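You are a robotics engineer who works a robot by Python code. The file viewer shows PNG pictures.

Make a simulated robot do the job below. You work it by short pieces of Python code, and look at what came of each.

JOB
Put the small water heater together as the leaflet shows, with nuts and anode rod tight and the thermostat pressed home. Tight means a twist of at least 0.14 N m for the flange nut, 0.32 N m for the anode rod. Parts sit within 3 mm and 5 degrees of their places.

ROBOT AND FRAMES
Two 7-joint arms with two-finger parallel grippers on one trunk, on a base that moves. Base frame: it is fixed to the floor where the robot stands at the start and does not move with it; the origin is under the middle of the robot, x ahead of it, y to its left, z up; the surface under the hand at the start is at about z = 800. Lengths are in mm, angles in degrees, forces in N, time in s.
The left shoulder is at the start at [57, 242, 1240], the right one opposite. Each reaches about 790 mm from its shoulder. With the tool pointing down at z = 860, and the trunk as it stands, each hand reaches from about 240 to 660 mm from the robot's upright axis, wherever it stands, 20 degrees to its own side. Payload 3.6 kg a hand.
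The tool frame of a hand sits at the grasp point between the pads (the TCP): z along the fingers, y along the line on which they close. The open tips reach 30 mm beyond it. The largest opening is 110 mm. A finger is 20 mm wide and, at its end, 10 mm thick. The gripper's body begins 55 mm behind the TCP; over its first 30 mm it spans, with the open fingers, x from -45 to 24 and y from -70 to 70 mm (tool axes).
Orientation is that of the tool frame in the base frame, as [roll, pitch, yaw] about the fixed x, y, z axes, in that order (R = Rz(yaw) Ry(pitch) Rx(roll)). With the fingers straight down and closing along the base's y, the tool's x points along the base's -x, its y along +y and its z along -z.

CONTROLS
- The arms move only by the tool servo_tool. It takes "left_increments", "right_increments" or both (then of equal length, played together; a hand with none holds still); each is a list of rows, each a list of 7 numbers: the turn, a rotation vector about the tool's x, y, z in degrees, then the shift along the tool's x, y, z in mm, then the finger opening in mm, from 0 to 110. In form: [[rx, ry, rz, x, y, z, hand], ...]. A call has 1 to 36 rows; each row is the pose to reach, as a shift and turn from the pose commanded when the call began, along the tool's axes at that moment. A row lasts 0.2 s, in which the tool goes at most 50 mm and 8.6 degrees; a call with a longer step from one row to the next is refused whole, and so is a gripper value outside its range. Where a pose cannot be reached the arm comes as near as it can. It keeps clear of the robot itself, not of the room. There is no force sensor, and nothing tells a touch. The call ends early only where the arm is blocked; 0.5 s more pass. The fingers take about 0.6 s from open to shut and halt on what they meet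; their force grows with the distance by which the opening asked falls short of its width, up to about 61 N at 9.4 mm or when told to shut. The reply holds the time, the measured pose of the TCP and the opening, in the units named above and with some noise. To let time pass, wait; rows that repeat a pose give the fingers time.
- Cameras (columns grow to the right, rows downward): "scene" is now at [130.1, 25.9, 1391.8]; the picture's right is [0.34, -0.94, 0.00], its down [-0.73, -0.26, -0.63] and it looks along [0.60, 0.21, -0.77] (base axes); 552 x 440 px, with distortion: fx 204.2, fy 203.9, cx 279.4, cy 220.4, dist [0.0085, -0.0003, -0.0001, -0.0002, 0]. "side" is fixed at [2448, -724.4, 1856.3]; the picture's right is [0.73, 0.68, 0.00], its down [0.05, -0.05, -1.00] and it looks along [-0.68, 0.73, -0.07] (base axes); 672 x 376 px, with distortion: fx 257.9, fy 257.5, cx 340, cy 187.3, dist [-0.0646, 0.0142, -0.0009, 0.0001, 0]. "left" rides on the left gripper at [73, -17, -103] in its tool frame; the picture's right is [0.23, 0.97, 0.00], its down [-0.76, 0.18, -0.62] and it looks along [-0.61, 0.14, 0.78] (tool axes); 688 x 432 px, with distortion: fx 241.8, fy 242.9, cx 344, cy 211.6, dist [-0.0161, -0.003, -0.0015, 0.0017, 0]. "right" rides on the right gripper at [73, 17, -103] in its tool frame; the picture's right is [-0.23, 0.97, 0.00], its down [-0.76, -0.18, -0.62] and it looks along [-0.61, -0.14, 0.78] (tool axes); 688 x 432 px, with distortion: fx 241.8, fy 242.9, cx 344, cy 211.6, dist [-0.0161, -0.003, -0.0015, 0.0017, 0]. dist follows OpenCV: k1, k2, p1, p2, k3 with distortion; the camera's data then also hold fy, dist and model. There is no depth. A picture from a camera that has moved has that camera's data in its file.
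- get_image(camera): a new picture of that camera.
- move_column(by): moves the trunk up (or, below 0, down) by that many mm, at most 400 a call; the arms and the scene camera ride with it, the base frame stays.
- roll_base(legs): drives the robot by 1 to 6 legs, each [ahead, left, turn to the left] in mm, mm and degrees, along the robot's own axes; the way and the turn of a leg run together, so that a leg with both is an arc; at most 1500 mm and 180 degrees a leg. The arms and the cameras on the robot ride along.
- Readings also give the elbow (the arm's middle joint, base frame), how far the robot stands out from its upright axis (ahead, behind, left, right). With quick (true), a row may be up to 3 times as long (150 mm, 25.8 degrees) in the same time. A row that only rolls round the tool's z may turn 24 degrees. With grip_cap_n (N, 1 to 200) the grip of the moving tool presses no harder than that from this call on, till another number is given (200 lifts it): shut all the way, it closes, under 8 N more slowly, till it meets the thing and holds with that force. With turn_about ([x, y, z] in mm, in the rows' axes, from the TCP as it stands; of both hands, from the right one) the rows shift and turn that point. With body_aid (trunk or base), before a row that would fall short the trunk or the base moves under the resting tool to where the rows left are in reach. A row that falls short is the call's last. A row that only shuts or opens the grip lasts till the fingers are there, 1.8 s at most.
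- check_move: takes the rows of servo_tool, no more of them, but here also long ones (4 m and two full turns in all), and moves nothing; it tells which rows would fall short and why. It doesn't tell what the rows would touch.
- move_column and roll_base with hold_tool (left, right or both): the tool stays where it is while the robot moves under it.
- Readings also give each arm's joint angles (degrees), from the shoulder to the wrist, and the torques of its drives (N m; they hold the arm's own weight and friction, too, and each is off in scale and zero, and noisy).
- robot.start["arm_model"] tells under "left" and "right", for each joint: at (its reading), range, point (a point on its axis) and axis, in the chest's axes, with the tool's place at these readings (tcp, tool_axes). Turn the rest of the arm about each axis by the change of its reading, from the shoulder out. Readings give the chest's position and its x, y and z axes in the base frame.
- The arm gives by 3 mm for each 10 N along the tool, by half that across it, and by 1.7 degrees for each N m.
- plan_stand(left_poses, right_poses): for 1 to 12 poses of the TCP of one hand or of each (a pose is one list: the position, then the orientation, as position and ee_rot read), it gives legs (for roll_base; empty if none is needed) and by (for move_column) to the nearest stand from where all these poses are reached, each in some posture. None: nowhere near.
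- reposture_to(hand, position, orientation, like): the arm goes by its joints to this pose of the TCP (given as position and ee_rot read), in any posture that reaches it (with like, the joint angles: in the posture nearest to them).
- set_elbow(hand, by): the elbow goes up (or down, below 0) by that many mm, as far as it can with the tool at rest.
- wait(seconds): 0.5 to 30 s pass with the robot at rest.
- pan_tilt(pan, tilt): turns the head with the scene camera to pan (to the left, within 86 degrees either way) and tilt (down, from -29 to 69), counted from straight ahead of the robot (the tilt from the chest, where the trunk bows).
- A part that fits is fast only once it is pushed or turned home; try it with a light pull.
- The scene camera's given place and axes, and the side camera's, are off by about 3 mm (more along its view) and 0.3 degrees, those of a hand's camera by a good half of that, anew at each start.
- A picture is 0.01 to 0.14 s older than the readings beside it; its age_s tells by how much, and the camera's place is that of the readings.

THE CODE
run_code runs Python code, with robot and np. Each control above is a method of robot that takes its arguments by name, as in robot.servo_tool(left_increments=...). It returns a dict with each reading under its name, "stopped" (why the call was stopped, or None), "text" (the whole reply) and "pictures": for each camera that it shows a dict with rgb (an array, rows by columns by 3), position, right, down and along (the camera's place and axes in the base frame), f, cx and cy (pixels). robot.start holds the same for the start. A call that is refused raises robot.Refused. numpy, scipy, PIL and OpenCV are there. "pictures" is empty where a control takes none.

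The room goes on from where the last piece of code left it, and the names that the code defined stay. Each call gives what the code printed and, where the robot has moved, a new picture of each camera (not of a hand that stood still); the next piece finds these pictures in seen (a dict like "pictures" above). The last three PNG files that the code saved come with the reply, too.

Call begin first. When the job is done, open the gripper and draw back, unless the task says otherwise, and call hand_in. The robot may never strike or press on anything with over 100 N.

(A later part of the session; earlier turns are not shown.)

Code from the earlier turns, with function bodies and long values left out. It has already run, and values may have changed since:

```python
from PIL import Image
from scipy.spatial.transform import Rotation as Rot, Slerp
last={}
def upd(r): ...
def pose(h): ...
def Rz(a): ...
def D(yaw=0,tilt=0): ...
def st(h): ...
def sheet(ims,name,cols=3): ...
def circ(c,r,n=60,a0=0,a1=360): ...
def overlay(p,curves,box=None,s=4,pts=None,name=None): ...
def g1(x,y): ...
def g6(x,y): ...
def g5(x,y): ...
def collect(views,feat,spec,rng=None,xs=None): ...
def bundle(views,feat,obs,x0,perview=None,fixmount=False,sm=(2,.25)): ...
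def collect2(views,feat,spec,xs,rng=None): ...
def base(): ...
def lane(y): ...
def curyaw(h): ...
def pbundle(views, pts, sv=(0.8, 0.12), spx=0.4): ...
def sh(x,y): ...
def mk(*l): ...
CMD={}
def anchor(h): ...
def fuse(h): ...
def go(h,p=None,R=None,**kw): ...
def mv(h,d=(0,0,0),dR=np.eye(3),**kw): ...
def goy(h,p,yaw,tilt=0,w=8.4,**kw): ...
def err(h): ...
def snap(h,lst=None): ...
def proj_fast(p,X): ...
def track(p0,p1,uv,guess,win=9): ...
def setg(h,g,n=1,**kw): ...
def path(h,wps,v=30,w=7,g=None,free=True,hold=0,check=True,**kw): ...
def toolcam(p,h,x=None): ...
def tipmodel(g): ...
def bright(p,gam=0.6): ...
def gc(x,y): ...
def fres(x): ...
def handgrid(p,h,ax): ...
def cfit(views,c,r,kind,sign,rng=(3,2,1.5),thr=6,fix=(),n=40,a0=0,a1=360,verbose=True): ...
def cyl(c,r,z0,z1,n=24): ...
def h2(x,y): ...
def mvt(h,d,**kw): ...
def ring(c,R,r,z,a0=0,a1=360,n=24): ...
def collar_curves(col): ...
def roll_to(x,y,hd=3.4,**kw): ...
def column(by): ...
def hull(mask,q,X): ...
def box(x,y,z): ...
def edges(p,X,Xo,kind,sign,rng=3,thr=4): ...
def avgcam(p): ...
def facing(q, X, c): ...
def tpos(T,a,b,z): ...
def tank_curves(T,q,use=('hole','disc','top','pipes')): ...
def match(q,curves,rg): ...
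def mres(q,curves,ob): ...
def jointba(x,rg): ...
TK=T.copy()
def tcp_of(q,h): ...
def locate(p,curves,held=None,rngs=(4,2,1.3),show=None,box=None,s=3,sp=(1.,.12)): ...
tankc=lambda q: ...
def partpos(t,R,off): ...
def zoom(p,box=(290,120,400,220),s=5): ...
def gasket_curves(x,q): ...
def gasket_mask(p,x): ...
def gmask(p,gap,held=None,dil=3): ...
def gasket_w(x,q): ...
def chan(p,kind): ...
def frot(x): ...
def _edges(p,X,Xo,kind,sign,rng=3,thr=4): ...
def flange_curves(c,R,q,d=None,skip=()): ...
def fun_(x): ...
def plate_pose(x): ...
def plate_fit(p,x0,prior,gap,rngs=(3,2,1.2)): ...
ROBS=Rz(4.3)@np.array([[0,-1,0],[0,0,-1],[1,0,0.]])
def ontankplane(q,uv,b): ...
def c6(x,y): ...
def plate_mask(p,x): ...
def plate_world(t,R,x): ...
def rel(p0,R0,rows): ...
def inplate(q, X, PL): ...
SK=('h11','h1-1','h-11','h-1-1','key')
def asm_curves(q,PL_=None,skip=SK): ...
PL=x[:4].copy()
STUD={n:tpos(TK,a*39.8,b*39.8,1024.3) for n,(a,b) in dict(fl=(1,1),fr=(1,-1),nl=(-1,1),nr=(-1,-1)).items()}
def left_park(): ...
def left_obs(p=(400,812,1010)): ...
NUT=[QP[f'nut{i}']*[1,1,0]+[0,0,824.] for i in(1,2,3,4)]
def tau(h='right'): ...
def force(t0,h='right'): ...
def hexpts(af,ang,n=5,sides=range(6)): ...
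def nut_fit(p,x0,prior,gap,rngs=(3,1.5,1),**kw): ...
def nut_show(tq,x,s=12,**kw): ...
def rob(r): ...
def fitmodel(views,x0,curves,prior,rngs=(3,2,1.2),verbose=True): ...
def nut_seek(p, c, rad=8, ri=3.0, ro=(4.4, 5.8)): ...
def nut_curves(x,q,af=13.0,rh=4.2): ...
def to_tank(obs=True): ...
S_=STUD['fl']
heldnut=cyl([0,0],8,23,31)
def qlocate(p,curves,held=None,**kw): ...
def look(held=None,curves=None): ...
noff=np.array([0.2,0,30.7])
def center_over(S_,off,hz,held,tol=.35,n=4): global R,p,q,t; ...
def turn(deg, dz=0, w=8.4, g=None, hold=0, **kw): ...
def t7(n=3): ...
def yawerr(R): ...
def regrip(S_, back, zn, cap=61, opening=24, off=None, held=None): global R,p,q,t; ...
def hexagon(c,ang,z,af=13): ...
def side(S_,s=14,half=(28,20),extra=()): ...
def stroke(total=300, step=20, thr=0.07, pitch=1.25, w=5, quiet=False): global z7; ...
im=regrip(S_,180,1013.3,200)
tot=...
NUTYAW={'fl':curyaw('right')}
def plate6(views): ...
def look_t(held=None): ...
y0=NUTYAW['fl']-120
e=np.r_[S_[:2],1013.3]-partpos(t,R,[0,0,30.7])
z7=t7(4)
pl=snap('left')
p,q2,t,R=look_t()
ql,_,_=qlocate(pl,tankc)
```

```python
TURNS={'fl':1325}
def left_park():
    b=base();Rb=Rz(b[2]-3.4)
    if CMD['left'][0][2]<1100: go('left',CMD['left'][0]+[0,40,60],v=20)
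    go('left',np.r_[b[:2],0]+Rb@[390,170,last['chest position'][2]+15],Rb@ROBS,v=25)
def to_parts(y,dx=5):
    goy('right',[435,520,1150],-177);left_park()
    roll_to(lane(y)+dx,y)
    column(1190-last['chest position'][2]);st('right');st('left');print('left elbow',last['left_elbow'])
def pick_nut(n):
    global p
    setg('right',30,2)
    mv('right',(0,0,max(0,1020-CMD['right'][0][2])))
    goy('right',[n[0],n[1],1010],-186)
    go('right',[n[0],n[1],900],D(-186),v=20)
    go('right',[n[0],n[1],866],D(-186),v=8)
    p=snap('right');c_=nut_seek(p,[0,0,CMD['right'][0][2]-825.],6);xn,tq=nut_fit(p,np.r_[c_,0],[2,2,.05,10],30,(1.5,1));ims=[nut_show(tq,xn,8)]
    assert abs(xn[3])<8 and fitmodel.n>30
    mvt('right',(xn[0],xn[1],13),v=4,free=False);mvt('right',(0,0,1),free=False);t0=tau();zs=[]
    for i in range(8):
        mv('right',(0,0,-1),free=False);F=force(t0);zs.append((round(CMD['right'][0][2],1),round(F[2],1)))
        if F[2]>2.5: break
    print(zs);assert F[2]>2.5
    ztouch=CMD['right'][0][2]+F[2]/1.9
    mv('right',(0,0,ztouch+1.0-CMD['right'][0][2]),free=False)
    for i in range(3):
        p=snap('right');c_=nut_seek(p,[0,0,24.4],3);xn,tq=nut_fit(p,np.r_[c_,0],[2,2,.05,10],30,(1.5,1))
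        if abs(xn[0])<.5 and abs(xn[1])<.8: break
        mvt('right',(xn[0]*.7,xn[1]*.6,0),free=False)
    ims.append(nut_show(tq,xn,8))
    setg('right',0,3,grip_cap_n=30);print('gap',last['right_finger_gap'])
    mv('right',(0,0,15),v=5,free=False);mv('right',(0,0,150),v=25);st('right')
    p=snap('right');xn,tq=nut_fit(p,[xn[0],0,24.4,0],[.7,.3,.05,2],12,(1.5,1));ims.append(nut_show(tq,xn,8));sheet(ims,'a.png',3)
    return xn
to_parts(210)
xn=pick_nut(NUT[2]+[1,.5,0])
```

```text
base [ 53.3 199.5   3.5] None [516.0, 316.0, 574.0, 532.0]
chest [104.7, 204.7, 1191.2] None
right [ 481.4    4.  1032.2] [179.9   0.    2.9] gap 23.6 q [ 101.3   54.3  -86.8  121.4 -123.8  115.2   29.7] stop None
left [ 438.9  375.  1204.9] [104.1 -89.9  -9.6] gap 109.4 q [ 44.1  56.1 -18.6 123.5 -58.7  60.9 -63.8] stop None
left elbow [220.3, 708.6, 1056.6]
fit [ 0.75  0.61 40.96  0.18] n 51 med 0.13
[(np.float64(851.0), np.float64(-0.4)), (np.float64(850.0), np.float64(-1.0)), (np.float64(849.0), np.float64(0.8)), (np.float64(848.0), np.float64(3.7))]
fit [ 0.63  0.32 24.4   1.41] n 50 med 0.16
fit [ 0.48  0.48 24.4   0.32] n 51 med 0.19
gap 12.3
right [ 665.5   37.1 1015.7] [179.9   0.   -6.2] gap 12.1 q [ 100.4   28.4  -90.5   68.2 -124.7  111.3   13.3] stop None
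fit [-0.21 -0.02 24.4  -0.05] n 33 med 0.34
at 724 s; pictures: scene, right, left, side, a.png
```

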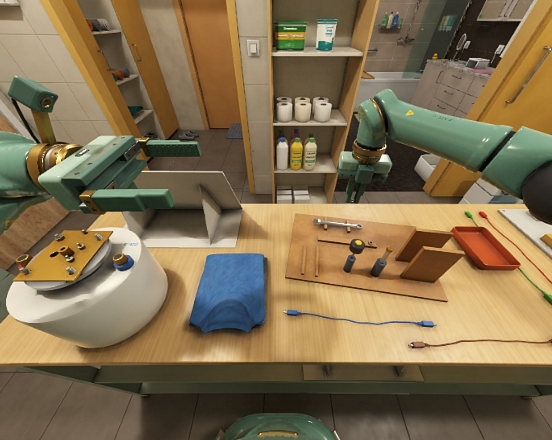

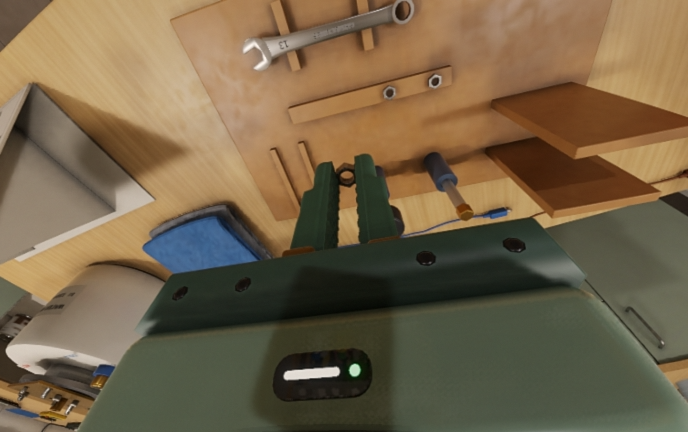

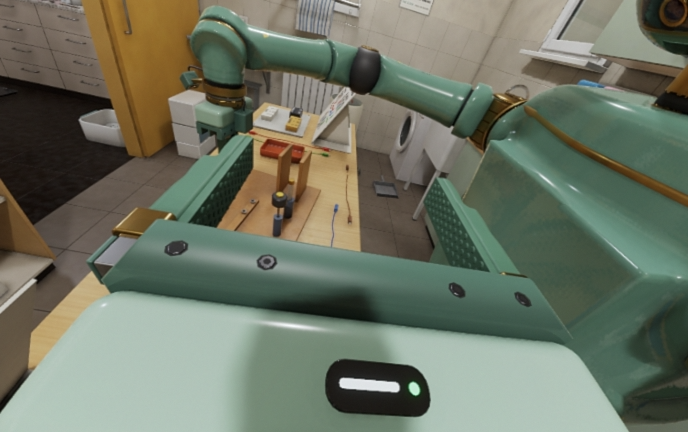

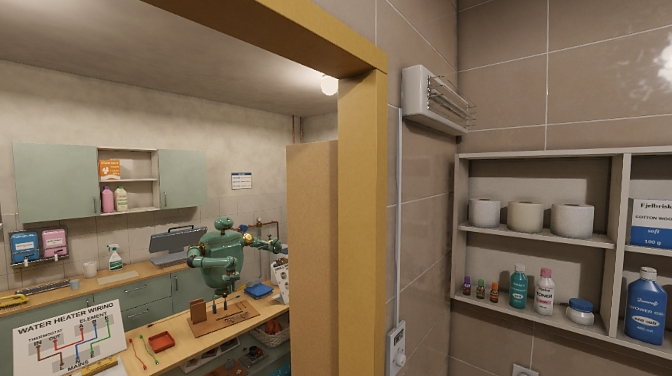

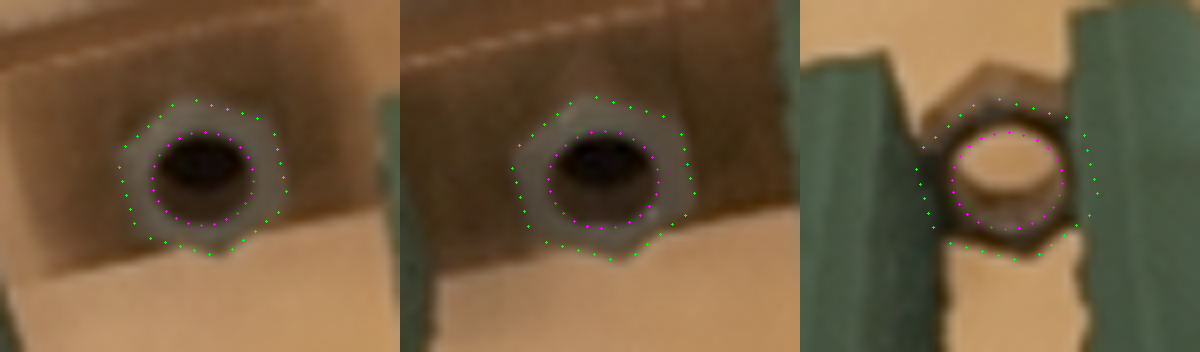

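```python
import inspect
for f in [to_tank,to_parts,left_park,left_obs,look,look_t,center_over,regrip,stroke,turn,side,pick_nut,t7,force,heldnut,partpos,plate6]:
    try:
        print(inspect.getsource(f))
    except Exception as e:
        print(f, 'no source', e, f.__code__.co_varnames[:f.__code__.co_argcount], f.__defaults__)
st('right'); st('left'); print(base())
```

```text
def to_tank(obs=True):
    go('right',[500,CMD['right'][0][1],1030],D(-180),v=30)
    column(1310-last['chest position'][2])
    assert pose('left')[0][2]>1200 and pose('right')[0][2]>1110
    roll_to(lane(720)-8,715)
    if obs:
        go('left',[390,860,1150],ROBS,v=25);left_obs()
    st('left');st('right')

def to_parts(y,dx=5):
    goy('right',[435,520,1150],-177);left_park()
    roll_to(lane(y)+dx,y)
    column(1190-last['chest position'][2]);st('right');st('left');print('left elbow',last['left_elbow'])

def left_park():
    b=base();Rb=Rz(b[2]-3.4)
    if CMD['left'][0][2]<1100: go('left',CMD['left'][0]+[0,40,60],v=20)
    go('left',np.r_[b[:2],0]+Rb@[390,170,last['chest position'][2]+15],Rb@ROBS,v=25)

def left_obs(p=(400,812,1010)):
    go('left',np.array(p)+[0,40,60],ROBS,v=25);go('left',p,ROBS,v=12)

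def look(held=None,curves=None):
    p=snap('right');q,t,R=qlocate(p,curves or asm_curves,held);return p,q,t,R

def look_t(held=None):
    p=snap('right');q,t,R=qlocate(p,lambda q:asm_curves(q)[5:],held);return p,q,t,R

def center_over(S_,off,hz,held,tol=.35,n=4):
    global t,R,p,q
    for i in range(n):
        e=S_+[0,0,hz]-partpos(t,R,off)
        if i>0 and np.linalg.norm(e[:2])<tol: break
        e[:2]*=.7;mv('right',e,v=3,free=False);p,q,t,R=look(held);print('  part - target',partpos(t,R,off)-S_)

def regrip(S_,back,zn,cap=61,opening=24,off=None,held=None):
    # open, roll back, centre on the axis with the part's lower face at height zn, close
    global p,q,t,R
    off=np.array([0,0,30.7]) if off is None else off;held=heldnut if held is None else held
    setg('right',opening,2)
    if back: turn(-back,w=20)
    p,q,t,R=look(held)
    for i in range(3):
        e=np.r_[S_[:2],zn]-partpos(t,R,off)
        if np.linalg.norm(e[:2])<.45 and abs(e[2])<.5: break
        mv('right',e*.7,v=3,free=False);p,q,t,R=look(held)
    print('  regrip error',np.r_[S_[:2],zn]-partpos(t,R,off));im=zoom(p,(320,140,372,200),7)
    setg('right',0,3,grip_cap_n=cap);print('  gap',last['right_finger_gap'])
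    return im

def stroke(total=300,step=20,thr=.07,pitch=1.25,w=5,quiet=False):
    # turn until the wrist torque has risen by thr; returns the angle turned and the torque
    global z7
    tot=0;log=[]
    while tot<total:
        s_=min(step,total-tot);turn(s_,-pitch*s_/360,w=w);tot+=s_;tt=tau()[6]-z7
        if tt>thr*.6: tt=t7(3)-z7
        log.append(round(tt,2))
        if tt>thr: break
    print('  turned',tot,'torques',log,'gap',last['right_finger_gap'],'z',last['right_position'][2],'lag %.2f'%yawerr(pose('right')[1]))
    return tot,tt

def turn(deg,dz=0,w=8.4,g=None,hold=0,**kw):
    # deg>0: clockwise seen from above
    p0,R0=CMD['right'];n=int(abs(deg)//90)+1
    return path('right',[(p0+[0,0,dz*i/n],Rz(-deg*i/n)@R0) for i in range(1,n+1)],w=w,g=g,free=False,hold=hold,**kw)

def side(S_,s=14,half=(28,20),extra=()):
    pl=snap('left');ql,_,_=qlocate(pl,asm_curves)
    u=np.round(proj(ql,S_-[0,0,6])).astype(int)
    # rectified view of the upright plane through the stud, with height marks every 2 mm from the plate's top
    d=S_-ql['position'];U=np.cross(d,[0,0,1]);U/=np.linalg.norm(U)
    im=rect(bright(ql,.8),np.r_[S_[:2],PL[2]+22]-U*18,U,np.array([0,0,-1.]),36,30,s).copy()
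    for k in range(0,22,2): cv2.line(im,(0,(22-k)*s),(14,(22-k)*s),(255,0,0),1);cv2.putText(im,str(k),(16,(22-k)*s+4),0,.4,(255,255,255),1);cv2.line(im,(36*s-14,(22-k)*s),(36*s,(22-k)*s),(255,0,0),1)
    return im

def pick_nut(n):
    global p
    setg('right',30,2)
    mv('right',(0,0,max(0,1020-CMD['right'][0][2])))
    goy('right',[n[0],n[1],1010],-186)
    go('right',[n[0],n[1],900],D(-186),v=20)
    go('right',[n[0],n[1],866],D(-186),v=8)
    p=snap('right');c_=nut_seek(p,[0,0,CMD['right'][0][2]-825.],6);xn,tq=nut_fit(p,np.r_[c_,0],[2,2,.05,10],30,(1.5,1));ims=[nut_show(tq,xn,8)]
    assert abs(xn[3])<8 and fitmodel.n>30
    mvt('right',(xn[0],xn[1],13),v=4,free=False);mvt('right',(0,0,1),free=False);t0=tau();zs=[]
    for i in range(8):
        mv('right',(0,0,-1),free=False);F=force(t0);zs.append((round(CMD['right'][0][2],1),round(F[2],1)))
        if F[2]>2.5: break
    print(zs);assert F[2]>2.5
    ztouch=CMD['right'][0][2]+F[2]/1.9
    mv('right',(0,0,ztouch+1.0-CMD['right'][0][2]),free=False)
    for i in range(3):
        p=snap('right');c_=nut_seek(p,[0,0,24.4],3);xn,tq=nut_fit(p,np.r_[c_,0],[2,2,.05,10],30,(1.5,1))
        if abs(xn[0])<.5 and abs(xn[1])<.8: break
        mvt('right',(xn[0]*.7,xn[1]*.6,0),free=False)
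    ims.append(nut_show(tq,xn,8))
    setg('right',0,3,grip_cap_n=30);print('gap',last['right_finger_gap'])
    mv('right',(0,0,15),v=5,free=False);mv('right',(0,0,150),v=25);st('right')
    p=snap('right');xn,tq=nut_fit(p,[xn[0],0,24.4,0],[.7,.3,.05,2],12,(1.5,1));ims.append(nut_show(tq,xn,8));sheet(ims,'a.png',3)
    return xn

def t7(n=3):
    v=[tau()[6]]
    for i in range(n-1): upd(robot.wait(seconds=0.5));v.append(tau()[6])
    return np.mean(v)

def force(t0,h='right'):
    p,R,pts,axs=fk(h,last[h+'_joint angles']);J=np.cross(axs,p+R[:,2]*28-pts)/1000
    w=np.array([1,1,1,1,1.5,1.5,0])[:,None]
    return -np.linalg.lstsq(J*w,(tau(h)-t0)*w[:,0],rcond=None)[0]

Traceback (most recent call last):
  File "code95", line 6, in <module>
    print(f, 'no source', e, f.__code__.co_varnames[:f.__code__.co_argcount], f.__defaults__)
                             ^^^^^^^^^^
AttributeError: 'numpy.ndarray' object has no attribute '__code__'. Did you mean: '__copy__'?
at 724 s; pictures: none, as the robot has not moved
```

```python
st('right'); st('left'); print(base(), last['left_elbow'])
to_tank()
print(base(), last['left_elbow'])
```

```text
right [ 665.6   37.1 1015.7] [179.9   0.   -6.2] gap 12.1 q [ 100.4   28.4  -90.5   68.2 -124.7  111.3   13.3] stop None
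left [ 440.2  375.7 1203.1] [ 86.3 -89.8   8.1] gap 109.4 q [ 43.9  56.1 -18.6 123.5 -58.7  60.9 -63.9] stop None
[ 53.3 199.8   3.5] [221.7, 710.2, 1059.0]
chest [75.4, 203.6, 1309.7] None
base [  4.5 714.8   3.6] None [534.0, 316.0, 561.0, 502.0]
left [ 398.2  810.4 1010.3] [-64.1 -89.7 158.7] gap 109.4 q [  18.9   32.8  -36.5   91.8  -70.4   67.7 -113.7] stop None
right [ 454.   546.7 1148.8] [-179.9   -0.2   -0.2] gap 12.1 q [  96.9   44.8  -89.   109.2 -123.7  112.8   31.1] stop None
[  4.6 714.4   3.6] [120.8, 1116.6, 1052.0]
at 736 s; pictures: scene, right, left, side
```

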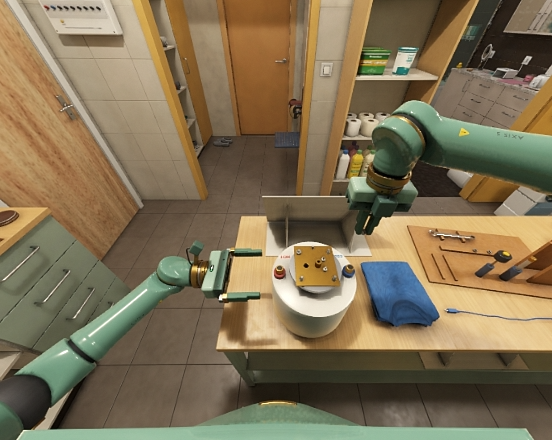

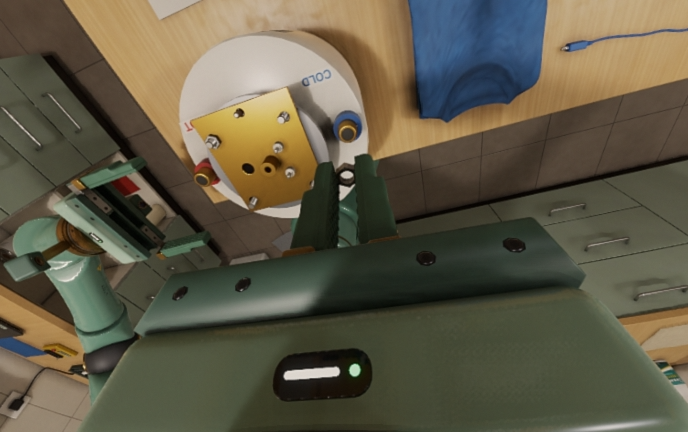

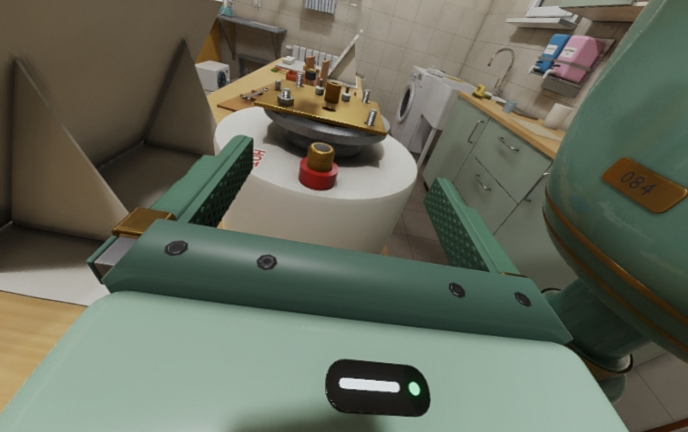

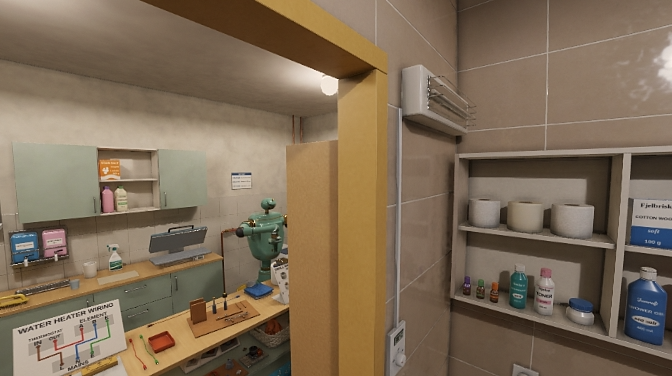

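```python
S_=np.array(STUD['nr']);print(S_,PL,TK)
goy('right',[S_[0],S_[1],1110],-177)
goy('right',[S_[0],S_[1],1075],-90)
p1,q1,t,R=look_t(heldnut)
goy('right',[S_[0],S_[1],1075],10);st('right')
p,q,t,R=look_t(heldnut);print(partpos(t,R,noff)-S_)
pl=snap('left');ql,_,_=qlocate(pl,lambda q:asm_curves(q)[5:])
print(len(asm_curves(q)),len(flange_curves(PL[:3],Rz(PL[3]),q,skip=SK)))
x6=plate6([q1,q,ql])
```

```text
[ 391.43  600.1  1025.4 ] [ 428.54  643.41 1012.54    4.16] [ 428.21  642.74    4.28 1007.61   33.6  1005.14   67.59  970.71  112.41   92.51 1002.33    6.55]
right [ 392.1  600.1 1074.7] [-179.8    0.  -170.1] gap 12.1 q [ 106.8   35.6 -114.1  120.  -112.9   84.1 -128.9] stop None
[ 0.4  -0.8  19.47]
9 5
plate minus model [-0.59 -0.3   0.35 -0.68 -0.09 -0.11]
at 745 s; pictures: scene, right, left, side
```

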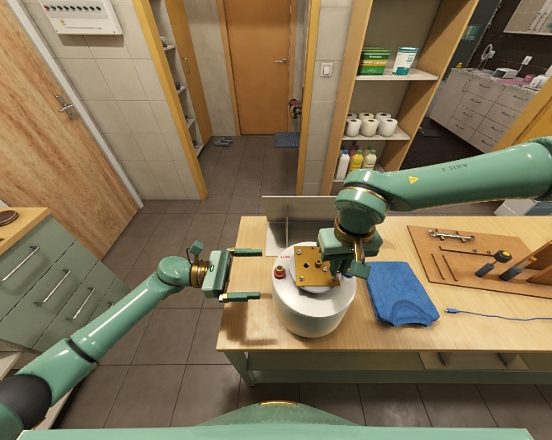

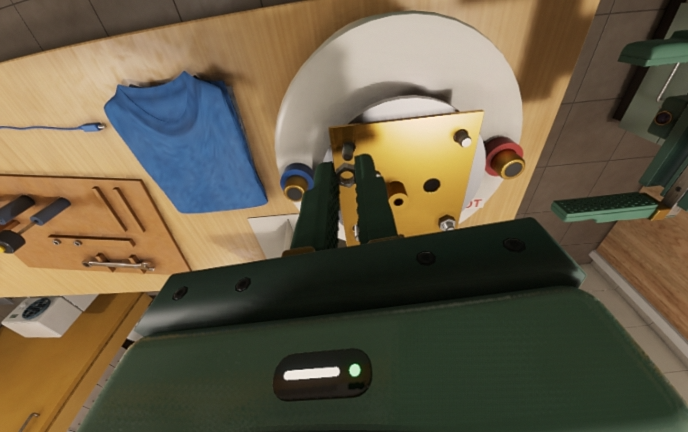

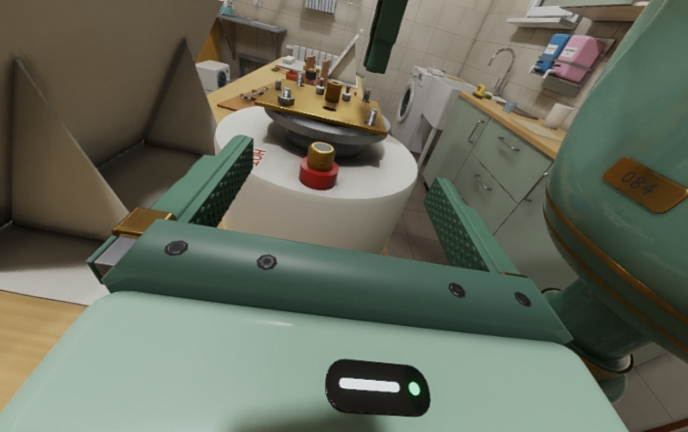

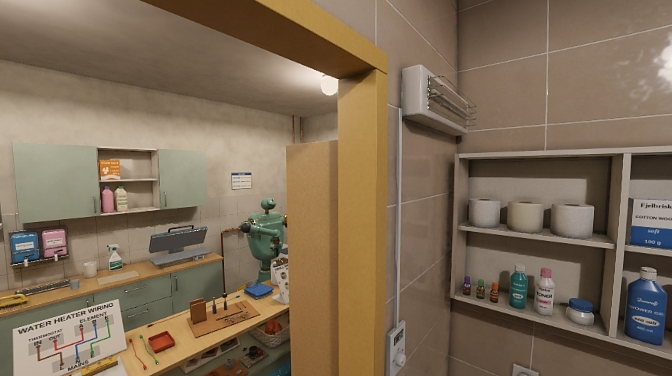

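```python
print([j['range'] for j in robot.start['arm_model']['right']['joints']] if 'joints' in robot.start['arm_model']['right'] else robot.start['arm_model']['right'])
PL_old=PL.copy();PL=PL+np.array([-.45,-.4,0,-.72])
turn(-15);st('right')
p,q,t,R=look(heldnut)
mv('right',(0,0,-12),v=6,free=False);p,q,t,R=look(heldnut)
center_over(S_,noff,2.5,heldnut)
im=overlay(q,[circ(S_,4,16),circ(partpos(t,R,[0.2,0,24.4]),4,16)],(300,120,400,220),6,name='b.png')
sheet([zoom(p,(300,120,400,220),5),side(S_)],'a.png',2)
```

```text
{'at': [127.19, 17.06, -98.09, 89.85, -96.77, 112.12, -145.52], 'range': [[-66.0, 170.0], [-23.0, 147.0], [-147.0, 147.0], [2.0, 144.0], [-164.0, 164.0], [-164.0, 164.0], [-172.0, 172.0]], 'point': [[19.4, -173.8, 0.2], [19.4, -241.9, 0.2], [90.7, -269.3, 54.3], [266.2, -305.8, 182.4], [317.7, -227.3, 205.3], [380.1, -42.1, 218.1], [385.7, -42.1, 163.4]], 'axis': [[0.0, -1.0, -0.0001], [0.6048, 0.0001, -0.7964], [0.7613, -0.2934, 0.5782], [-0.5659, 0.1344, 0.8134], [0.3184, 0.9457, 0.0652], [-0.4369, 0.7138, -0.5474], [0.1021, 0.0003, -0.9948]], 'slides': [False, False, False, False, False, False, False], 'tcp': [399.4, -42.0, 29.1], 'tool_axes': [[-0.9948, -0.0003, -0.1021], [-0.0003, 1.0, 0.0002], [0.1021, 0.0003, -0.9948]]}
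right [ 392.4  599.1 1074.7] [-179.8    0.  -155.3] gap 12.1 q [ 108.1   35.2 -115.5  120.  -111.7   82.6 -143.3] stop None
  part - target [0.18 0.62 2.84]
  part - target [ 0.71 -0.35  2.48]
  part - target [ 0.09 -0.41  3.13]
  part - target [-0.   -0.36  2.25]
Traceback (most recent call last):
  File "code98", line 8, in <module>
    sheet([zoom(p,(300,120,400,220),5),side(S_)],'a.png',2)
    ~~~~~^^^^^^^^^^^^^^^^^^^^^^^^^^^^^^^^^^^^^^^^^^^^^^^^^^
  File "code19", line 18, in sheet
    for i,im in enumerate(ims): out[i//cols*h:i//cols*h+h,i%cols*w:i%cols*w+w]=im
                                ~~~^^^^^^^^^^^^^^^^^^^^^^^^^^^^^^^^^^^^^^^^^^^
ValueError: could not broadcast input array from shape (420,504,3) into shape (500,500,3)
at 752 s; pictures: scene, right, side, b.png
```

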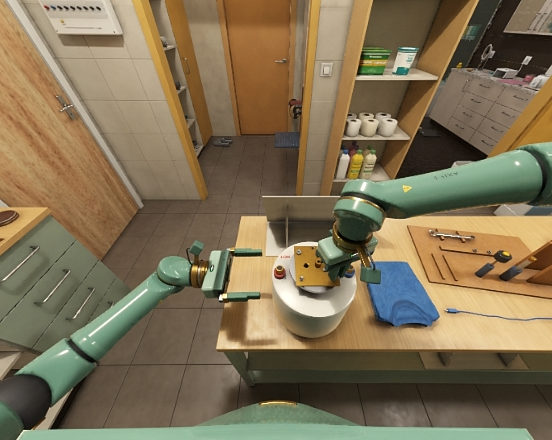

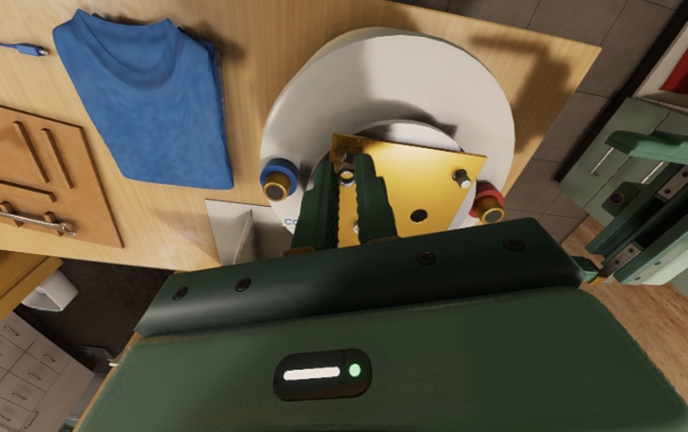

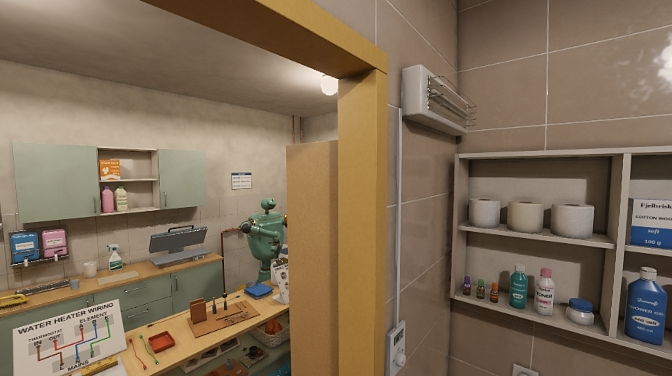

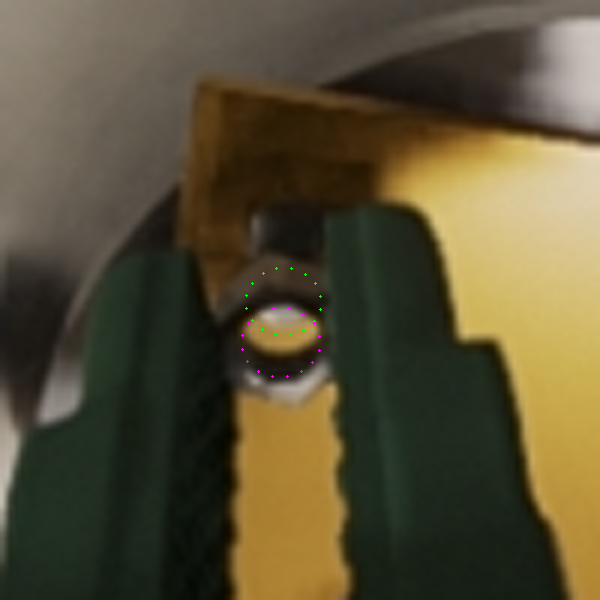

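```python
def sheet(ims,name,cols=3):
    from PIL import Image
    h=max(i.shape[0] for i in ims);w=max(i.shape[1] for i in ims);rows=(len(ims)+cols-1)//cols
    out=np.zeros((rows*h,cols*w,3),np.uint8)
    for i,im in enumerate(ims): out[i//cols*h:i//cols*h+im.shape[0],i%cols*w:i%cols*w+im.shape[1]]=im
    Image.fromarray(out).save(name);return out
def lower(n=14,thr=4,step=1):
    mv('right',(0,0,-.5),free=False);t0=tau();log=[]
    for i in range(n):
        mv('right',(0,0,-step),free=False);F=force(t0);log.append((round(CMD['right'][0][2],1),*np.round(F,1)))
        if F[2]>thr: break
    for l in log: print('  ',*l)
    return F
z0=CMD['right'][0][2];print(z0)
F=lower()
p,q,t,R=look(heldnut);print(partpos(t,R,noff)-S_)
xn,tq=nut_fit(p,[0.2,0,24.4,0],[.7,.3,1,2],12,(1.5,1))
sheet([zoom(p,(300,120,400,220),5),side(S_)],'a.png',2)
```

```text
1056.9291165255522
   1055.4 -0.8 -0.6 0.9
   1054.4 -0.2 -0.5 -0.2
   1053.4 -0.8 -1.0 -0.8
   1052.4 0.3 -0.2 -0.4
   1051.4 -0.4 -0.9 0.4
   1050.4 0.3 -0.6 -0.5
   1049.4 1.4 -0.9 -0.5
   1048.4 -0.2 -0.2 -0.0
   1047.4 0.7 0.2 -0.4
   1046.4 -1.0 -1.4 3.2
   1045.4 -1.1 -4.2 7.9
[-0.87 -0.45 -7.14]
fit [-0.12  0.15 24.14 -0.17] n 22 med 0.16
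at 759 s; pictures: scene, right, left, side, a.png
```

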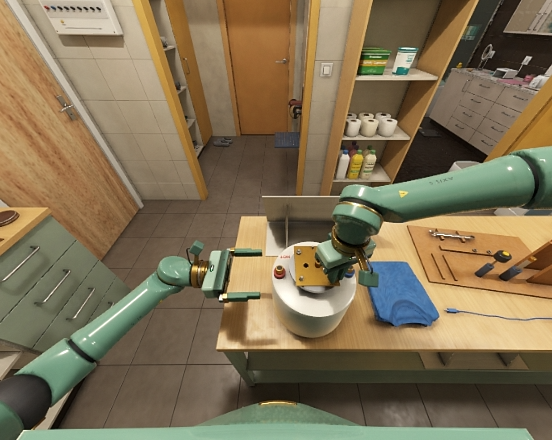

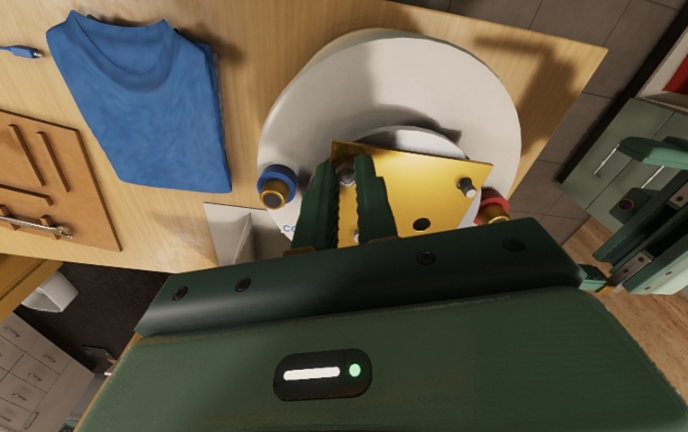

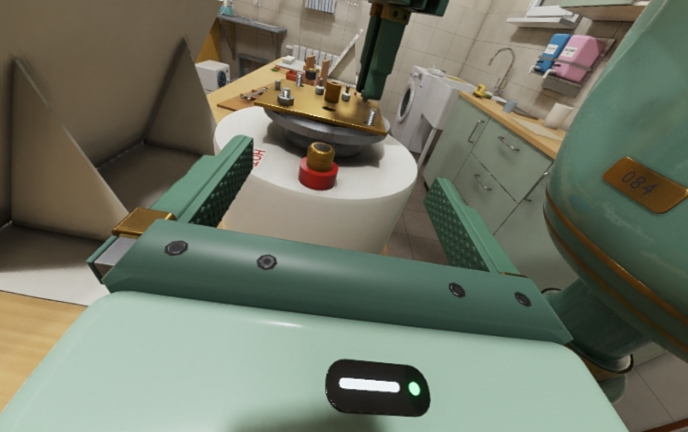

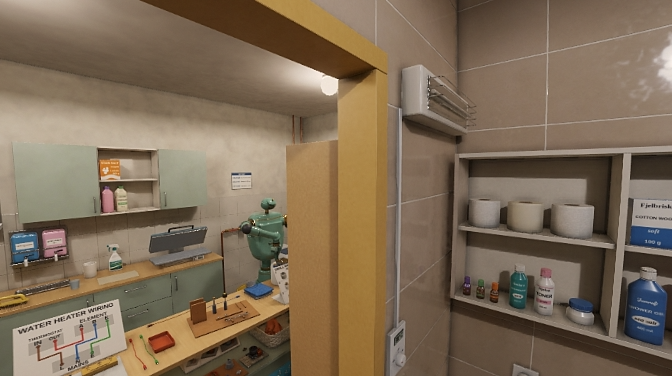

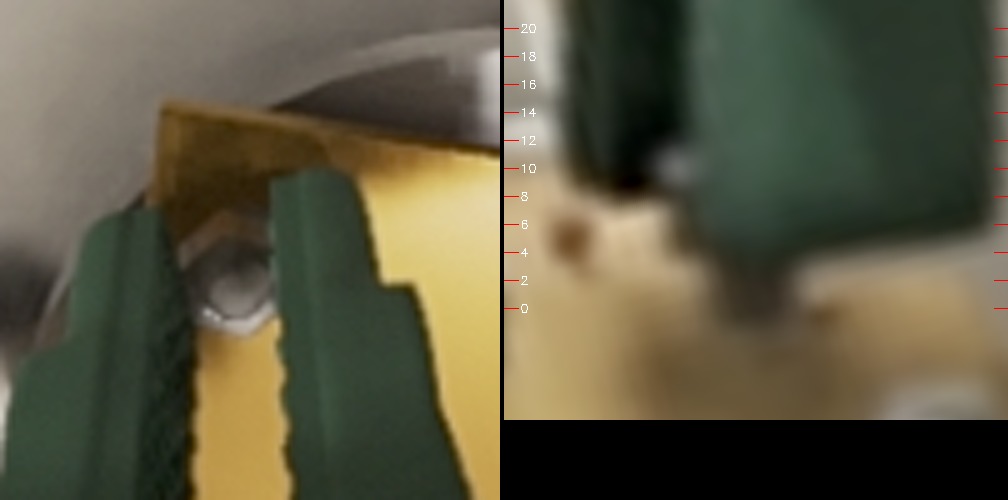

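```python
mv('right',(0,0,1),free=False);z7=-.075;print(t7(3))
tot,tt=stroke(300,60,thr=.09,w=8.4);TURNS['nr']=tot;st('right')
p,q,t,R=look(heldnut);print(partpos(t,R,noff)-S_)
xn,tq=nut_fit(p,[0.2,0,24.4,0],[.7,.3,1,2],12,(1.5,1))
t0=tau();mv('right',(0,0,4),v=3,free=False);print('pull',force(t0));p2,q,t,R=look(heldnut);print(partpos(t,R,noff)-S_)
mv('right',(0,0,-3),v=3,free=False)
sheet([zoom(p,(300,120,400,220),5),side(S_)],'a.png',2)
```

```text
-0.07666666666666667
  turned 300 torques [np.float64(0.02), np.float64(0.02), np.float64(0.02), np.float64(0.04), np.float64(0.02)] gap 12.1 z 1046.7 lag -0.17
right [ 391.3  598.8 1046.7] [-179.9   -0.1  -95.2] gap 12.1 q [  70.5   38.1  -77.6  118.9 -147.6  119.5  135.8] stop None
[-0.03 -1.02 -8.44]
fit [-0.26  0.07 24.26  0.08] n 28 med 0.43
pull [  2.49   2.44 -11.1 ]
[-0.08 -0.99 -8.35]
at 773 s; pictures: scene, right, side, a.png
```

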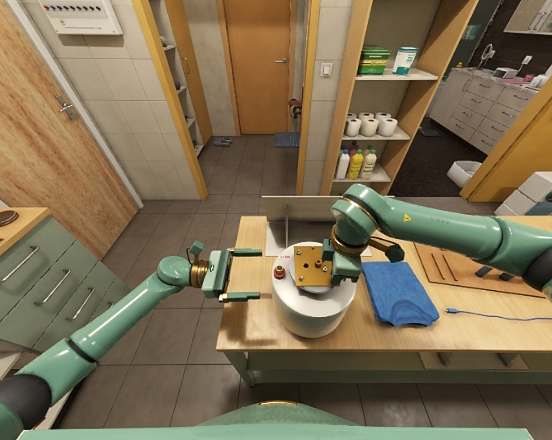

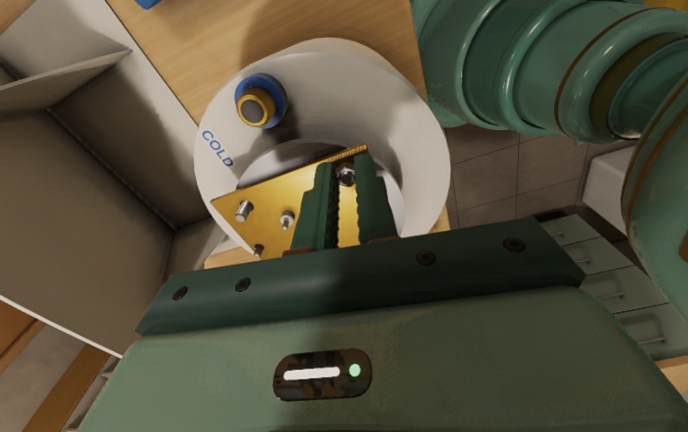

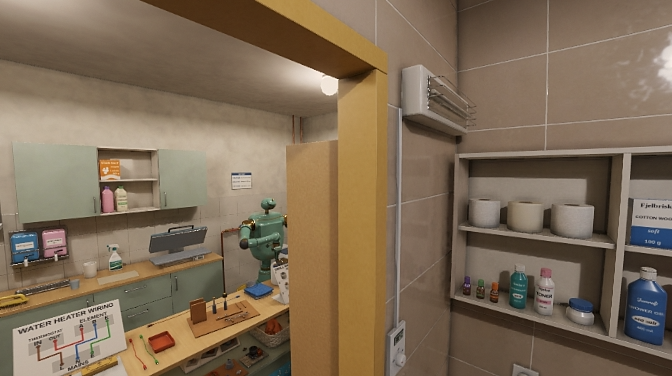

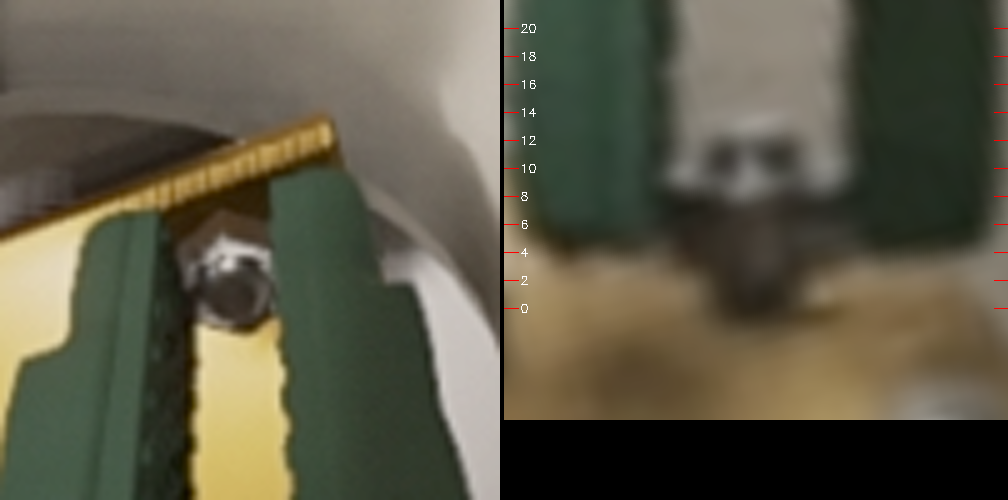

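```python
S_=S_+[-.35,-.6,0];STUD['nr']=S_.copy();ims=[]
for zn in (1015.5,1014.5):
    ims.append(regrip(S_,300,zn,30))
    tot,tt=stroke(300,60,thr=.09,w=8.4);TURNS['nr']+=tot
    p,q,t,R=look(heldnut);print(partpos(t,R,noff)-S_);ims.append(side(S_))
    if tot<300: break
print(TURNS);sheet(ims,'a.png',2)
```

```text
regrip error [0.28 0.12 0.03]
  gap 12.2
  turned 300 torques [np.float64(0.02), np.float64(0.02), np.float64(0.02), np.float64(0.02), np.float64(0.02)] gap 12.2 z 1044.7 lag 0.03
[  0.27  -0.25 -10.55]
  regrip error [-0.1  -0.34 -0.01]
  gap 12.1
  turned 300 torques [np.float64(0.03), np.float64(0.03), np.float64(0.03), np.float64(0.02), np.float64(0.03)] gap 12.1 z 1044.5 lag 0.12
[  0.36   0.42 -11.72]
{'fl': 1325, 'nr': 900}
at 809 s; pictures: scene, right, left, side, a.png
```

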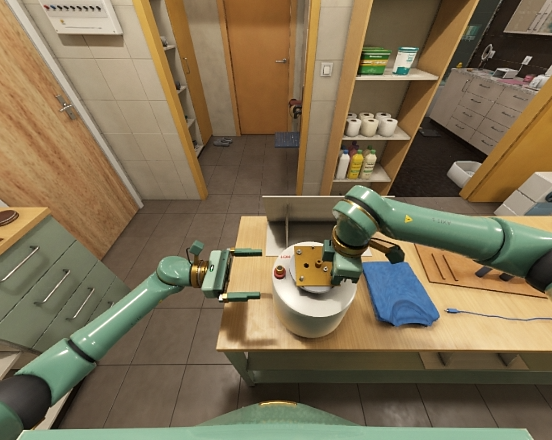

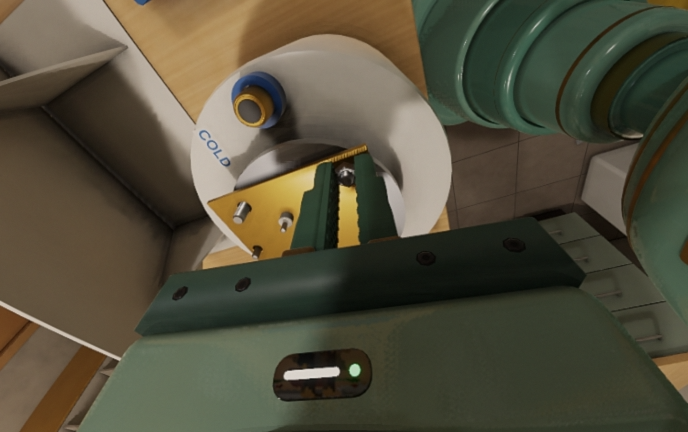

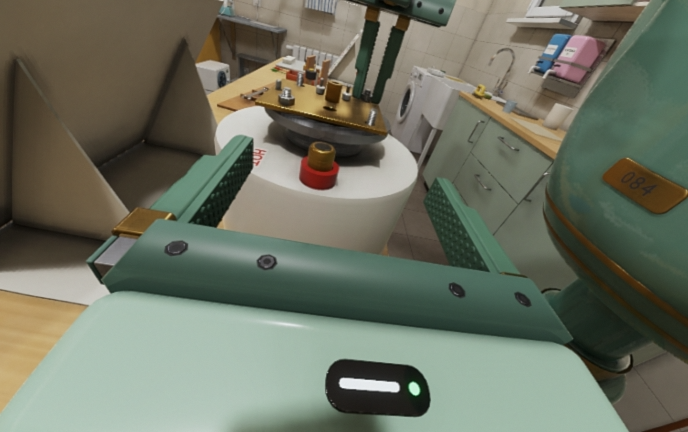

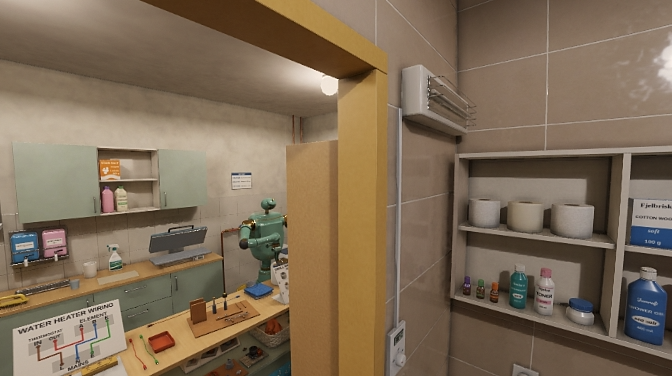

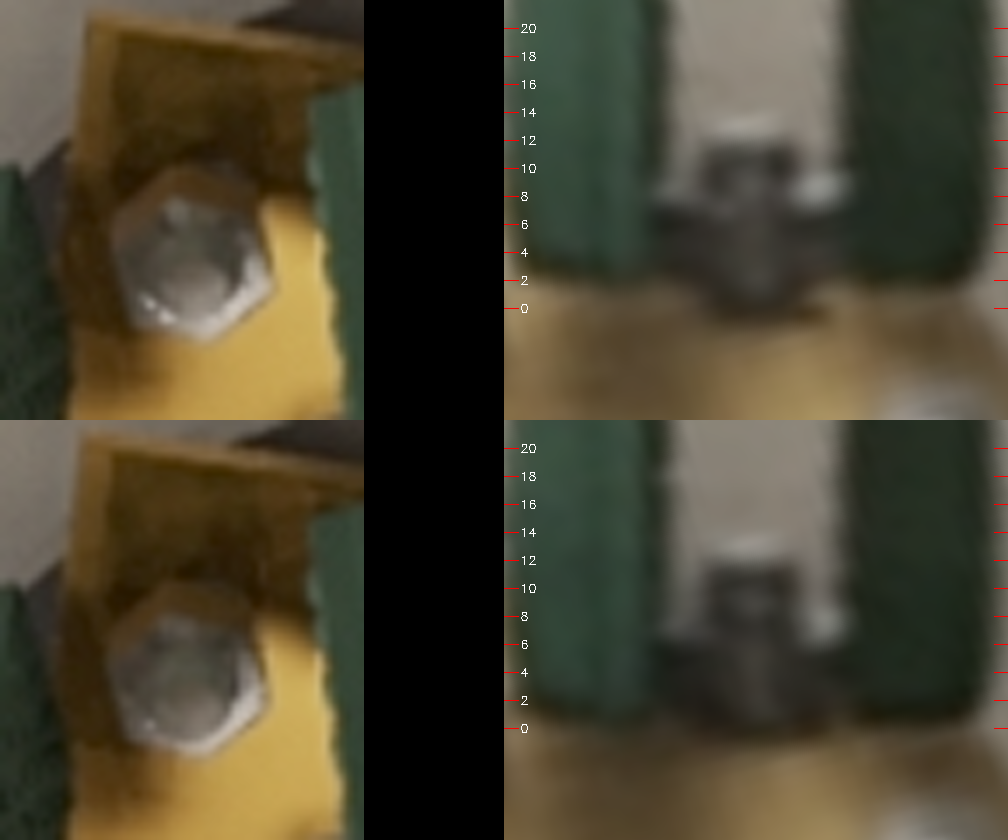

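```python
ims=[regrip(S_,300,1014.6,30)]
tot,tt=stroke(300,30,thr=.07,w=8.4);TURNS['nr']+=tot
p,q,t,R=look(heldnut);print(partpos(t,R,noff)-S_);ims.append(side(S_))
NUTYAW['nr']=curyaw('right');print(TURNS,NUTYAW)
setg('right',24,2);mv('right',(0,0,45),v=12,free=False);ims.append(side(S_));goy('right',None,-177);st('right');sheet(ims,'a.png',3)
```

```text
regrip error [0.24 0.18 0.35]
  gap 12.3
  turned 300 torques [np.float64(0.02), np.float64(0.02), np.float64(0.03), np.float64(0.03), np.float64(-0.02), np.float64(0.0), np.float64(0.03), np.float64(0.02), np.float64(0.03), np.float64(0.0)] gap 12.3 z 1043.1 lag -0.27
[  0.33  -0.09 -11.87]
{'fl': 1325, 'nr': 1200} {'fl': np.float64(-55.10069814268856), 'nr': np.float64(-275.1979056027718)}
right [ 390.7  597.7 1089.5] [179.9   0.1   2.9] gap 24.4 q [  90.1   39.3  -92.   120.4 -128.   106.5   47.9] stop None
at 839 s; pictures: scene, right, left, side, a.png
```

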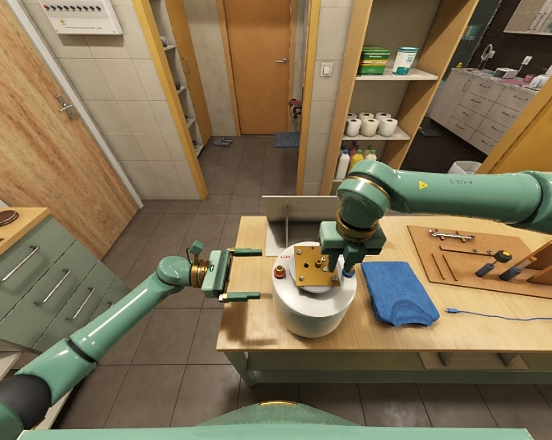

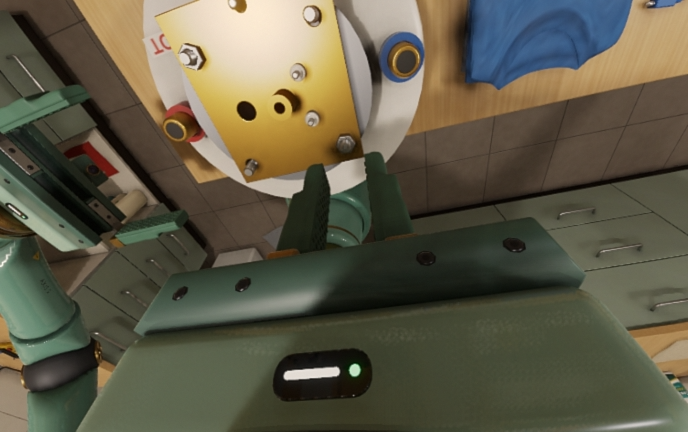

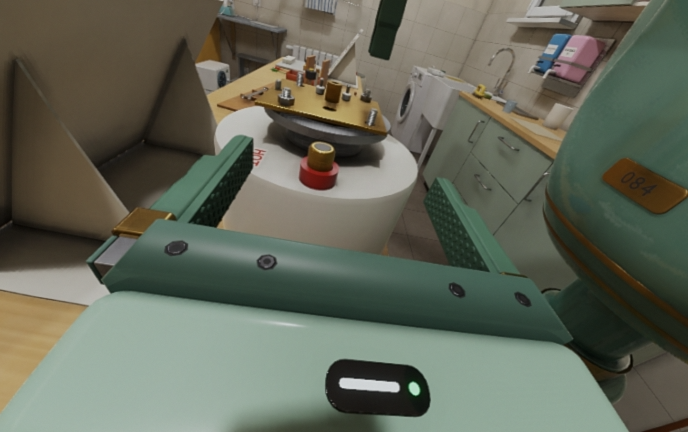

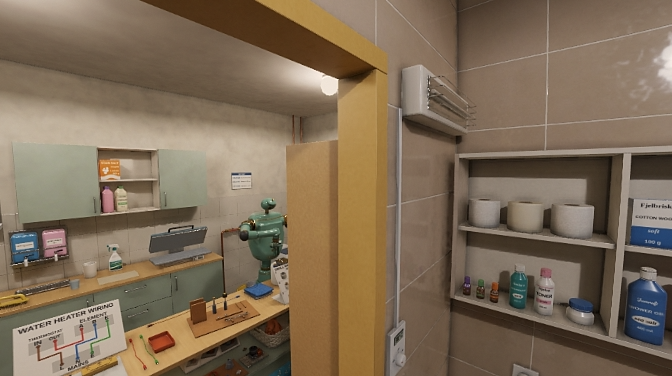

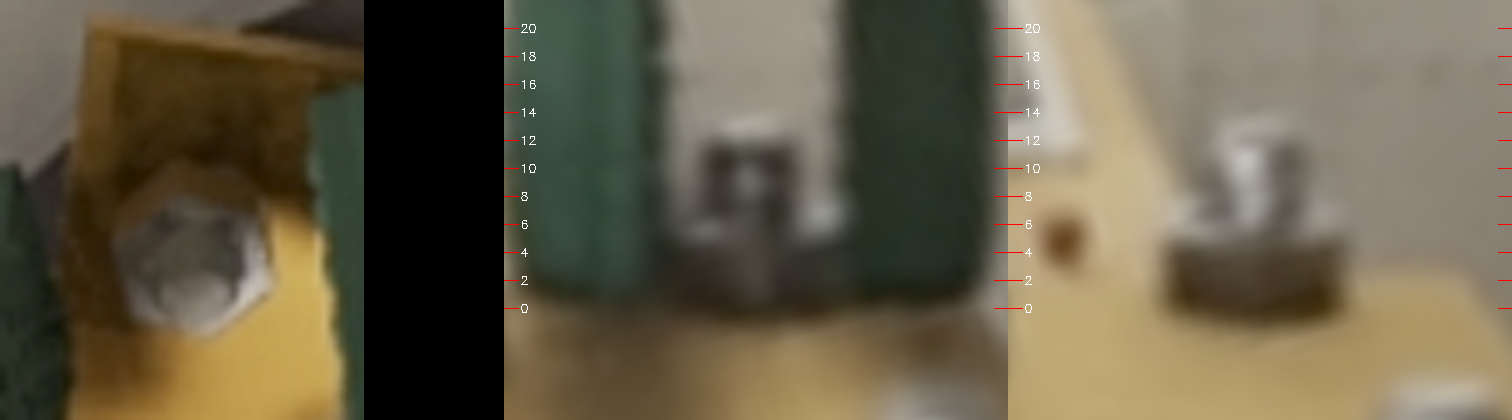

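```python
def to_parts(y,dx=5):
    mv('right',(0,0,max(0,1110-CMD['right'][0][2])))
    goy('right',[435,520,1150],-177);left_park()
    if last['left_elbow'][2]<last['chest position'][2]-110:
        upd(robot.set_elbow(hand='left',by=40));anchor('left')
    print('left elbow',last['left_elbow'])
    roll_to(lane(y)+dx,y)
    column(1190-last['chest position'][2]);st('right');st('left');print('left elbow',last['left_elbow'])
print(NUT)
to_parts(170)
```

```text
[array([652.28, -62.28, 824.  ]), array([657.35, -12.9 , 824.  ]), array([662.36,  36.43, 824.  ]), array([667.52,  85.59, 824.  ])]
left elbow [161.7, 1227.6, 1214.6]
base [ 59.  169.4   3.2] None [513.0, 316.0, 582.0, 529.0]
chest [107.3, 176.1, 1192.0] None
right [ 482.3  -20.  1030.8] [-180.    0.    3.] gap 24.4 q [  99.1   53.5  -84.9  121.8 -125.3  116.3   30.1] stop None
left [ 440.8  343.1 1204.6] [-159.9  -89.7 -105. ] gap 109.4 q [ 44.8  58.4 -20.8 124.4 -56.5  58.  -64.4] stop None
left elbow [219.5, 687.1, 1068.7]
at 851 s; pictures: scene, right, left, side
```

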